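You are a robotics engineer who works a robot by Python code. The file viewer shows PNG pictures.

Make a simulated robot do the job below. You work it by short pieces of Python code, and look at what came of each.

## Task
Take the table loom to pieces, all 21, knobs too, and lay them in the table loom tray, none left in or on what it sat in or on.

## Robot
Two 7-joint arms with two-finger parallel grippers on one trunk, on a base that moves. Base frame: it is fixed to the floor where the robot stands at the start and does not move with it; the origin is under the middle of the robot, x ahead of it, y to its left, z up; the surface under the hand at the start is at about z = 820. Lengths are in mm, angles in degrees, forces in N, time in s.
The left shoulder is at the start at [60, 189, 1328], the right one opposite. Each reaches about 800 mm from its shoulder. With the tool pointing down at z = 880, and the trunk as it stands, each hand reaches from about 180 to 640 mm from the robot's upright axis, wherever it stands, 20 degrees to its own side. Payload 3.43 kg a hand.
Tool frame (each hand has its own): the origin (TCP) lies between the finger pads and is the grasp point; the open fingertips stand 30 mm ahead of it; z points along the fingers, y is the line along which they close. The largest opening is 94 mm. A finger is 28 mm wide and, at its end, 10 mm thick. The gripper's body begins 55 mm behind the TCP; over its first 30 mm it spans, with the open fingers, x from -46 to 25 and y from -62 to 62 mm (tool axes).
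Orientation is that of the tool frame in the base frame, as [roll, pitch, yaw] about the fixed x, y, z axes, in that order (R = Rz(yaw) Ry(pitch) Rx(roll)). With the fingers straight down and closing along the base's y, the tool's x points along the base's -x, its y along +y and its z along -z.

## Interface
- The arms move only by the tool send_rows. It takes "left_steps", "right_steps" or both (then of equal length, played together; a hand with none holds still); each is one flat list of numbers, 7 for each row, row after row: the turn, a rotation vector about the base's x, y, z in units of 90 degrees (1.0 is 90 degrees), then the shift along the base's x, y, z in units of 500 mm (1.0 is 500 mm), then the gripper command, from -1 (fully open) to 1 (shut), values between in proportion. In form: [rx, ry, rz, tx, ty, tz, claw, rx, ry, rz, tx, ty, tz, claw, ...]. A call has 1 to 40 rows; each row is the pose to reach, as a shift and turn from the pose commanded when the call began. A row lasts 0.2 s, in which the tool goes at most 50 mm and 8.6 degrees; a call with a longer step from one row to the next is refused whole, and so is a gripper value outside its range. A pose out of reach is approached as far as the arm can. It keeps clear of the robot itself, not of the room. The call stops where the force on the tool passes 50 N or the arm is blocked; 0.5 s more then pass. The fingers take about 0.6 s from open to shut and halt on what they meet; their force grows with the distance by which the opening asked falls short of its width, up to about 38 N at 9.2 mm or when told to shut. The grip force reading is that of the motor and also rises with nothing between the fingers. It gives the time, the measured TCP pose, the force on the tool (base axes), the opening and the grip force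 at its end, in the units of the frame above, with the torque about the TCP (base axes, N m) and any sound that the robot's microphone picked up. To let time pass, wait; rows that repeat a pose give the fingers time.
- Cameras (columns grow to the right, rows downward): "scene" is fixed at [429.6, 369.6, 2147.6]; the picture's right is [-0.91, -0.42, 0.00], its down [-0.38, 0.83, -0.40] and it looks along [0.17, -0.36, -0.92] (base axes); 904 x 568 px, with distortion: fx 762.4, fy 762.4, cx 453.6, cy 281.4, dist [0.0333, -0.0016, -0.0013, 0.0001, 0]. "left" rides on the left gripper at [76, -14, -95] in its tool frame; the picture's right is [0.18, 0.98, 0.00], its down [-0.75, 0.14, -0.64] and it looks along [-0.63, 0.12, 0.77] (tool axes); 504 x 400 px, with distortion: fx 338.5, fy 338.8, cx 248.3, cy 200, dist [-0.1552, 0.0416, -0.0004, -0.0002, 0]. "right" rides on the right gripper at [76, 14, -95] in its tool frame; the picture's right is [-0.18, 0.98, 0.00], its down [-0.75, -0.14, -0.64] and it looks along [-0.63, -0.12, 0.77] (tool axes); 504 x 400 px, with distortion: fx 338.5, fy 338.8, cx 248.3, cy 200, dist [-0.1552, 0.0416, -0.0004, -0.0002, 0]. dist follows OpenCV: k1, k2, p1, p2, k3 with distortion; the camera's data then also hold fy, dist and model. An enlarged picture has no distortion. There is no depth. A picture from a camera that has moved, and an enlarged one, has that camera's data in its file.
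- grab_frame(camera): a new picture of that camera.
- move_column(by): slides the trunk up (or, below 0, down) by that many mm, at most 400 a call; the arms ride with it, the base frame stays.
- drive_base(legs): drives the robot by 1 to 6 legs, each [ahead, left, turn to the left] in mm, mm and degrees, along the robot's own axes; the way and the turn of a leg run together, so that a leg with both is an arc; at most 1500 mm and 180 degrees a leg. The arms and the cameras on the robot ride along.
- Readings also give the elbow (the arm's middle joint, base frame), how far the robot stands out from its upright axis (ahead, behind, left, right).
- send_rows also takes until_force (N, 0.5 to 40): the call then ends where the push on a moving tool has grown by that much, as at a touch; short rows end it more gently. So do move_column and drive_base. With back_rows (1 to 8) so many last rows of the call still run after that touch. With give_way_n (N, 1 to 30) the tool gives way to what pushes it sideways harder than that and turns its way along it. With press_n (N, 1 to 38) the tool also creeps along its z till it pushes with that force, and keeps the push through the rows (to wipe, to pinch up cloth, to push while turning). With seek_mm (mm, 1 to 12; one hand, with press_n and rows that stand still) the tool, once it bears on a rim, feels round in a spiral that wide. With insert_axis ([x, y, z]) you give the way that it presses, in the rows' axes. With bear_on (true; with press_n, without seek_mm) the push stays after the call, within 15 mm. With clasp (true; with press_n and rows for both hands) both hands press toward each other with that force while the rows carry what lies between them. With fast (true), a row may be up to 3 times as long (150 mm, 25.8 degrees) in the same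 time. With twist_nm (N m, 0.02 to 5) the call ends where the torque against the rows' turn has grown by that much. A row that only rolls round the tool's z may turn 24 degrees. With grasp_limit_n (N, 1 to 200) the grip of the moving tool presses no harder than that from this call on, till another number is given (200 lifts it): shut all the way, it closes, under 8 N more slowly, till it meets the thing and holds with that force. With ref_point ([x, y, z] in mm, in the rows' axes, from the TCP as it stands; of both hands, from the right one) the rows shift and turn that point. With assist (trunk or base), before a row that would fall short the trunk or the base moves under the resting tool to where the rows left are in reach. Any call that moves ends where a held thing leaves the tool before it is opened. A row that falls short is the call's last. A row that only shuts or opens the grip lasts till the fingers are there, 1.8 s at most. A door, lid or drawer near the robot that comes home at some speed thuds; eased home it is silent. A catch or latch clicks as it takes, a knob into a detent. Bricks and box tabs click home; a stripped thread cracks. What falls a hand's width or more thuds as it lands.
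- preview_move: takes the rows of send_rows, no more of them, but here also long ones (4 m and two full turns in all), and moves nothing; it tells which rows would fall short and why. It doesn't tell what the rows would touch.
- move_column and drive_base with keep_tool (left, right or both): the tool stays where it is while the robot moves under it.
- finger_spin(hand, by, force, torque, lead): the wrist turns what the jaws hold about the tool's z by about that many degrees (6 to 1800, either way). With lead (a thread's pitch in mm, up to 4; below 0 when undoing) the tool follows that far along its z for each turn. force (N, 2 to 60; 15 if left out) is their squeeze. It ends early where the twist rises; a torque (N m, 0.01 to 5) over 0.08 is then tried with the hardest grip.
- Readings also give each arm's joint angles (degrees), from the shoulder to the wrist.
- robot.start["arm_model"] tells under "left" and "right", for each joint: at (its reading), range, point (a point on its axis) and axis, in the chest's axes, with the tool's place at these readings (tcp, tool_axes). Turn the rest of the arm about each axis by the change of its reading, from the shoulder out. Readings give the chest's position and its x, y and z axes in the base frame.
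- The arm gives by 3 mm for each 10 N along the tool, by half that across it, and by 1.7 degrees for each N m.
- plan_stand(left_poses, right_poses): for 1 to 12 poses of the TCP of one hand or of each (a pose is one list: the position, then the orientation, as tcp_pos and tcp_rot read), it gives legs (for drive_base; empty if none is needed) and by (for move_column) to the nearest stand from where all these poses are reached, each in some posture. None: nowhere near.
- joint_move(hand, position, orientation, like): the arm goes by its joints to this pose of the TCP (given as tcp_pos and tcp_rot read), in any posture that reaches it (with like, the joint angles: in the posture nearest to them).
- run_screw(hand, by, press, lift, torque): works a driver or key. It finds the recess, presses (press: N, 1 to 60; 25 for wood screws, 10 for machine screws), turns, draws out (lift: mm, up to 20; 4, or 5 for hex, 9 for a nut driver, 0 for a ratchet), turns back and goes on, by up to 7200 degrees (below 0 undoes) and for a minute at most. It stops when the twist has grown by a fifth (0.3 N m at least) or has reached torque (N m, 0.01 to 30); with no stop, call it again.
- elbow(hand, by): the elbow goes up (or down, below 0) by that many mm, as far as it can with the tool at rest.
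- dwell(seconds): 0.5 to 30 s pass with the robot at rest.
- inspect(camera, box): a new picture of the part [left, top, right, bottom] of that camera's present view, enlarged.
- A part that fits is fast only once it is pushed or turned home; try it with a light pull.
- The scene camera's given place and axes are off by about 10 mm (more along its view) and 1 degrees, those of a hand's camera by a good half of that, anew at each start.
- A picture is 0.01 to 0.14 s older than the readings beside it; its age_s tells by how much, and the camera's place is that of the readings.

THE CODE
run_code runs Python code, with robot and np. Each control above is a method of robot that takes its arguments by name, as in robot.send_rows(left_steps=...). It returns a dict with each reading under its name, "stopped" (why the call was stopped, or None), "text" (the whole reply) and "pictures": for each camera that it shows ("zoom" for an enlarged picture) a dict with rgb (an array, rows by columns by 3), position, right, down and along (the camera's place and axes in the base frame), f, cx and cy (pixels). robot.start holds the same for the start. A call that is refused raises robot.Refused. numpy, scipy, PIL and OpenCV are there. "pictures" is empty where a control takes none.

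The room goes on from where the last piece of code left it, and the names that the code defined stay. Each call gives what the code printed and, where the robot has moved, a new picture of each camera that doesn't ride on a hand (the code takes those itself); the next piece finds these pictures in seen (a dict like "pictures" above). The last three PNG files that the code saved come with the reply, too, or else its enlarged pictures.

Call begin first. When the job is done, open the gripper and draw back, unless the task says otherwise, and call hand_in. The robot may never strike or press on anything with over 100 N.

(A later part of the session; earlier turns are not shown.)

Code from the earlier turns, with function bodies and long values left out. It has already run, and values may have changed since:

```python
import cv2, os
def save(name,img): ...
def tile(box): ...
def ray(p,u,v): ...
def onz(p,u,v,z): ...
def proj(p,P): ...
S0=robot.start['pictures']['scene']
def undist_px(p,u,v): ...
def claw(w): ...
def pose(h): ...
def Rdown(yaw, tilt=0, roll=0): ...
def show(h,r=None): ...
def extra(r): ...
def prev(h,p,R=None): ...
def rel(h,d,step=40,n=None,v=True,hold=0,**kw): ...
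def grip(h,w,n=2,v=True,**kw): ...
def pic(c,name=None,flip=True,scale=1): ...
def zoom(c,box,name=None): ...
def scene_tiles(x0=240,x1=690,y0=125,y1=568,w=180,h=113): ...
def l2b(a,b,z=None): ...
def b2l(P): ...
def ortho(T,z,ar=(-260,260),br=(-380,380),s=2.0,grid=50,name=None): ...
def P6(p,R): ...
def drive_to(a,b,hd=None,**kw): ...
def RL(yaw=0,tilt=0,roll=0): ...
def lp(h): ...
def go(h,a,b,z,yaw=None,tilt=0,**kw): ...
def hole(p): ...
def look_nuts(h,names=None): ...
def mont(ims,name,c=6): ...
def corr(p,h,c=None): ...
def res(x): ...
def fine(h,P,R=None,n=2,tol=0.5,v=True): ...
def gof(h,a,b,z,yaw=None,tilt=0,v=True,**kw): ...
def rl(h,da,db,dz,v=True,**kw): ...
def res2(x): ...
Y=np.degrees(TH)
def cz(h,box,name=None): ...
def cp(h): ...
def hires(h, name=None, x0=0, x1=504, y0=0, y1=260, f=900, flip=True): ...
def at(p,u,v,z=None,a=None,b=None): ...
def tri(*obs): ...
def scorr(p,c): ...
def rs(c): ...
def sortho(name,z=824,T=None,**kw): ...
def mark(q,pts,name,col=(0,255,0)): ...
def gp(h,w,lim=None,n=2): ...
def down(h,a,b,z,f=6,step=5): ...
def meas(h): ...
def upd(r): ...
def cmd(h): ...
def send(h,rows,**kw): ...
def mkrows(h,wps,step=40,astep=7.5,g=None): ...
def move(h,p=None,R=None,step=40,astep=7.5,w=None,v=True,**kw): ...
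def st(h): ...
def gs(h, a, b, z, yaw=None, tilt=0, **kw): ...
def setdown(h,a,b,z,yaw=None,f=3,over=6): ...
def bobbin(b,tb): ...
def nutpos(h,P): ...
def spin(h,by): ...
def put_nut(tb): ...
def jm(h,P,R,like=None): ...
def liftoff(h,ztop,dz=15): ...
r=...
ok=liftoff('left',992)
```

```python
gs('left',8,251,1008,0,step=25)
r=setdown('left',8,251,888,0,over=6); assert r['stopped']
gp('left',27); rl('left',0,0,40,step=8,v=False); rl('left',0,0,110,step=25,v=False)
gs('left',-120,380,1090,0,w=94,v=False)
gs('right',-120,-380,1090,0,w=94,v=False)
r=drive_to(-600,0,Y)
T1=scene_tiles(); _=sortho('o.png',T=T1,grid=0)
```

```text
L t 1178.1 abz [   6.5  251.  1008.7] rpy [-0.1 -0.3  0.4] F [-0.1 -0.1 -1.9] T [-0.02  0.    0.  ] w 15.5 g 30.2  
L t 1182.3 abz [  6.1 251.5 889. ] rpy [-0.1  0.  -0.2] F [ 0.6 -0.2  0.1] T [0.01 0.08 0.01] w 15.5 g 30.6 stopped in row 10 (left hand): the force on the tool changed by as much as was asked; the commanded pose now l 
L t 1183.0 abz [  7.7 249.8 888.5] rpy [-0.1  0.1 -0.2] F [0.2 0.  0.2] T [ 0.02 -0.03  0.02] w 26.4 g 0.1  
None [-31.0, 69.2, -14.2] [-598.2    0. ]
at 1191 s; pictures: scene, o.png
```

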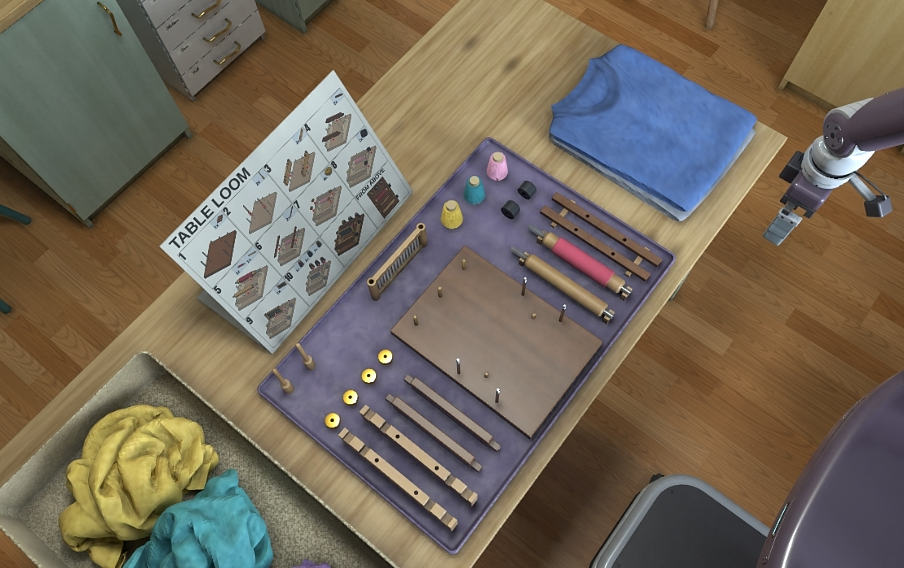

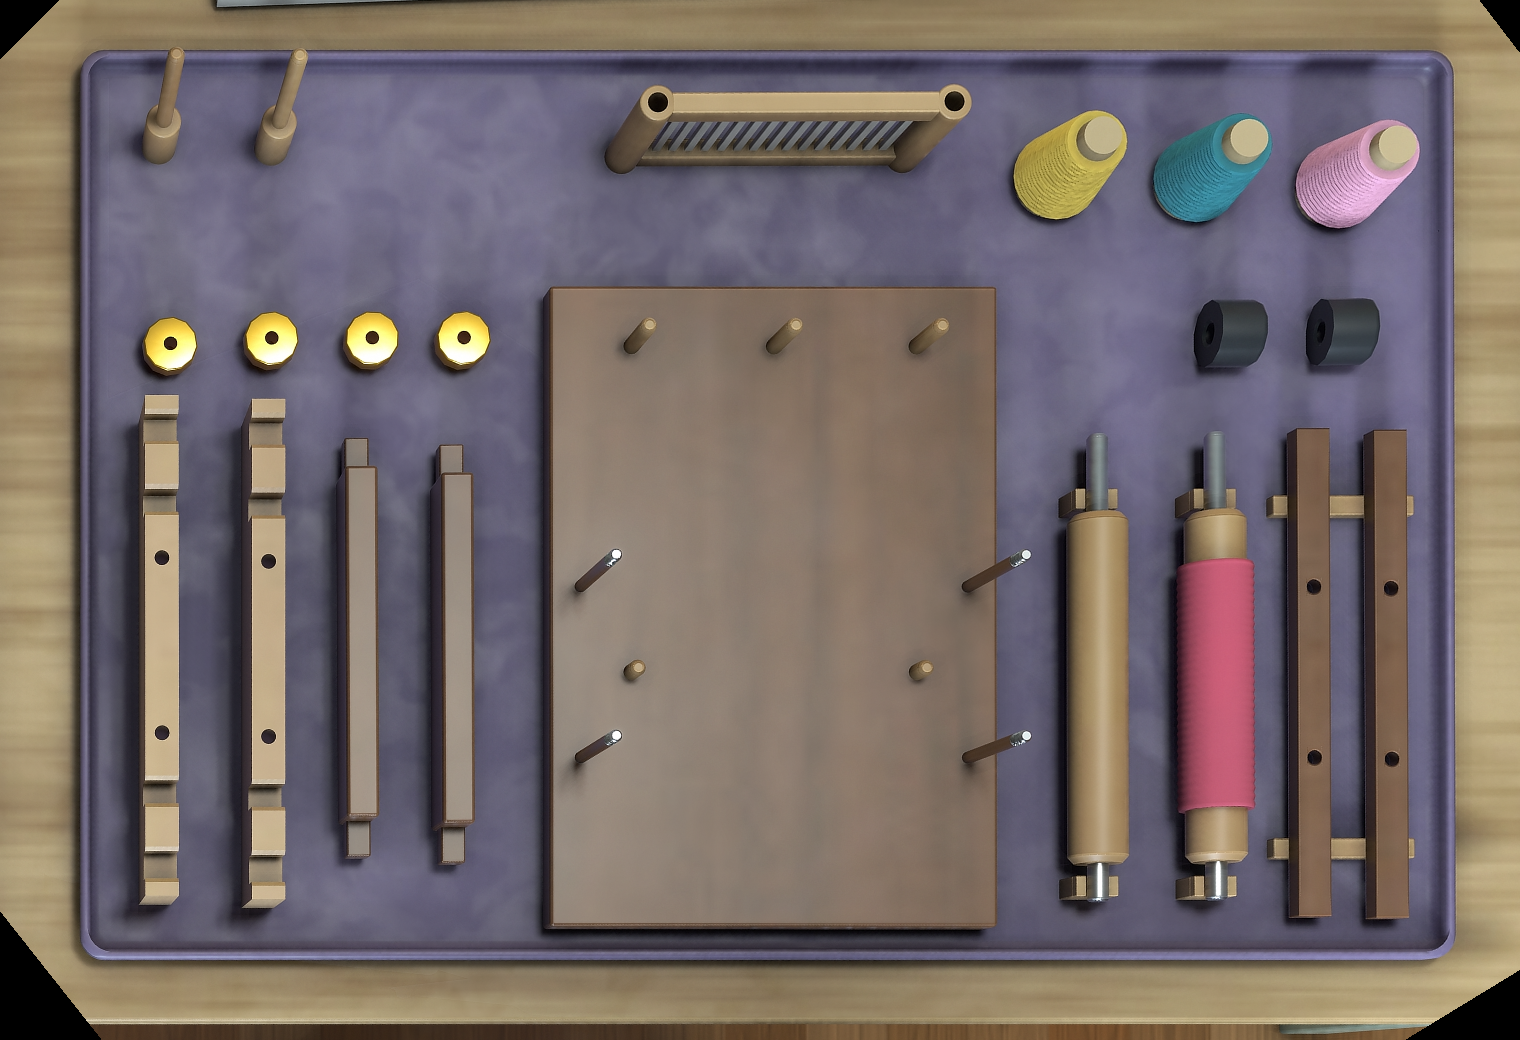

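```python
a=pic('scene'); r=upd(robot.dwell(seconds=5)); b=pic('scene'); print(r['left_gripper_width'],r['right_gripper_width'],lp('left'),lp('right'),extra(r))
def df(x,y):
    x=cv2.GaussianBlur(x.astype(np.float32),(0,0),1); y=cv2.GaussianBlur(y.astype(np.float32),(0,0),1)
    y*=np.median(x.reshape(-1,3),0)/np.median(y.reshape(-1,3),0)
    return (np.abs(x-y).max(2)*4).clip(0,255).astype(np.uint8)
d1=df(a['rgb'],b['rgb']); print(d1.max())
save('d.png',np.hstack([d1,df(S0['rgb'],b['rgb'])]))
```

```text
94.2 94.0 [-252.7  383.  1090.6] [-251.4 -378.6 1089.8] {'left_mean force': [0.01, -0.01, 0.09], 'right_mean force': [0.06, -0.14, 0.01]}
255
at 1196 s; pictures: scene, d.png
```

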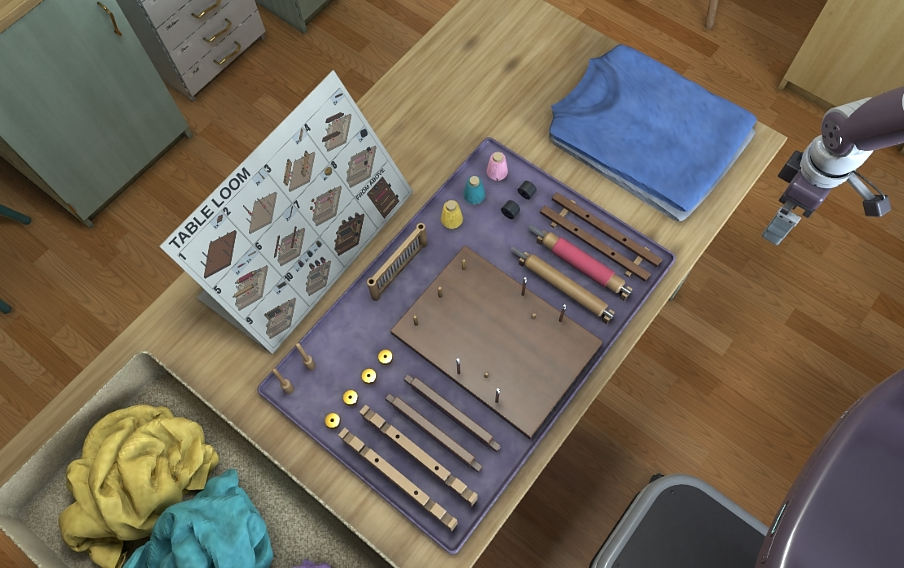

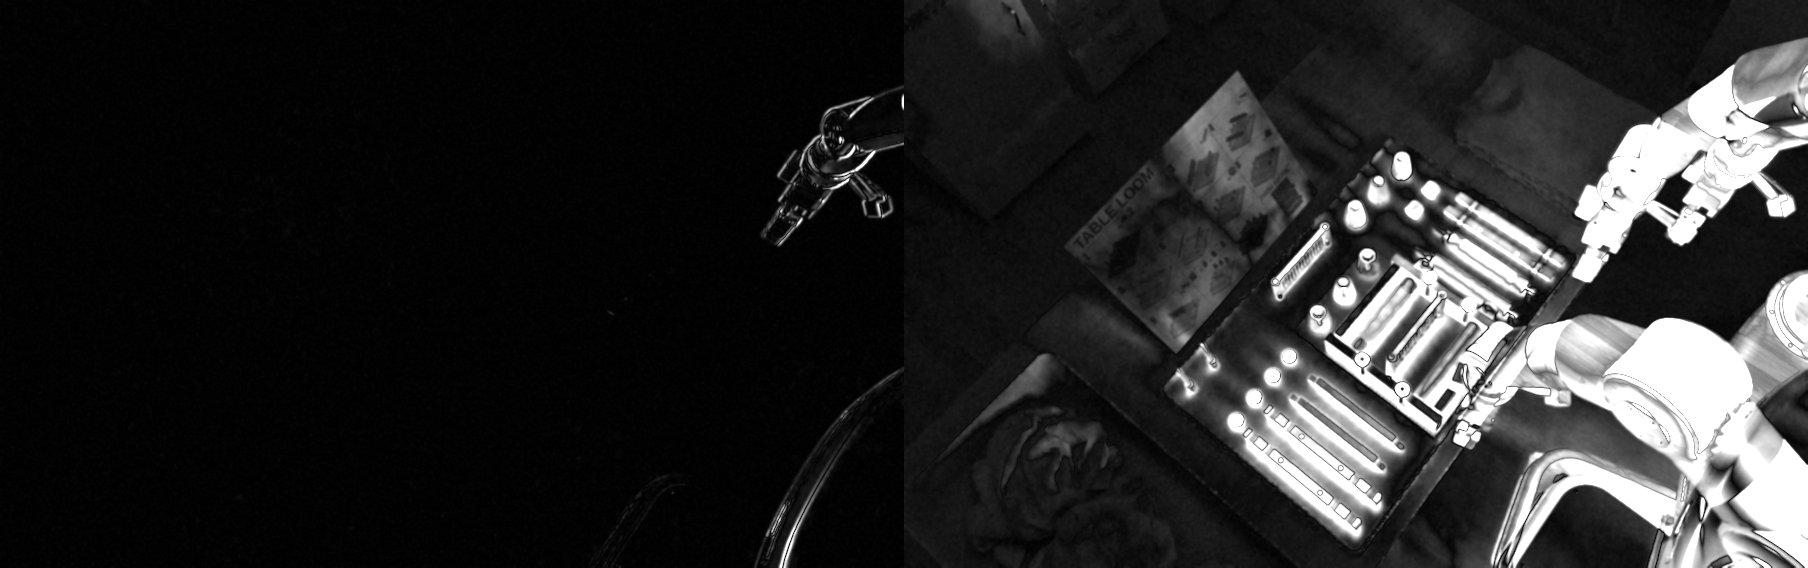

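Request:
hand_in()

```text
Handed in.
```

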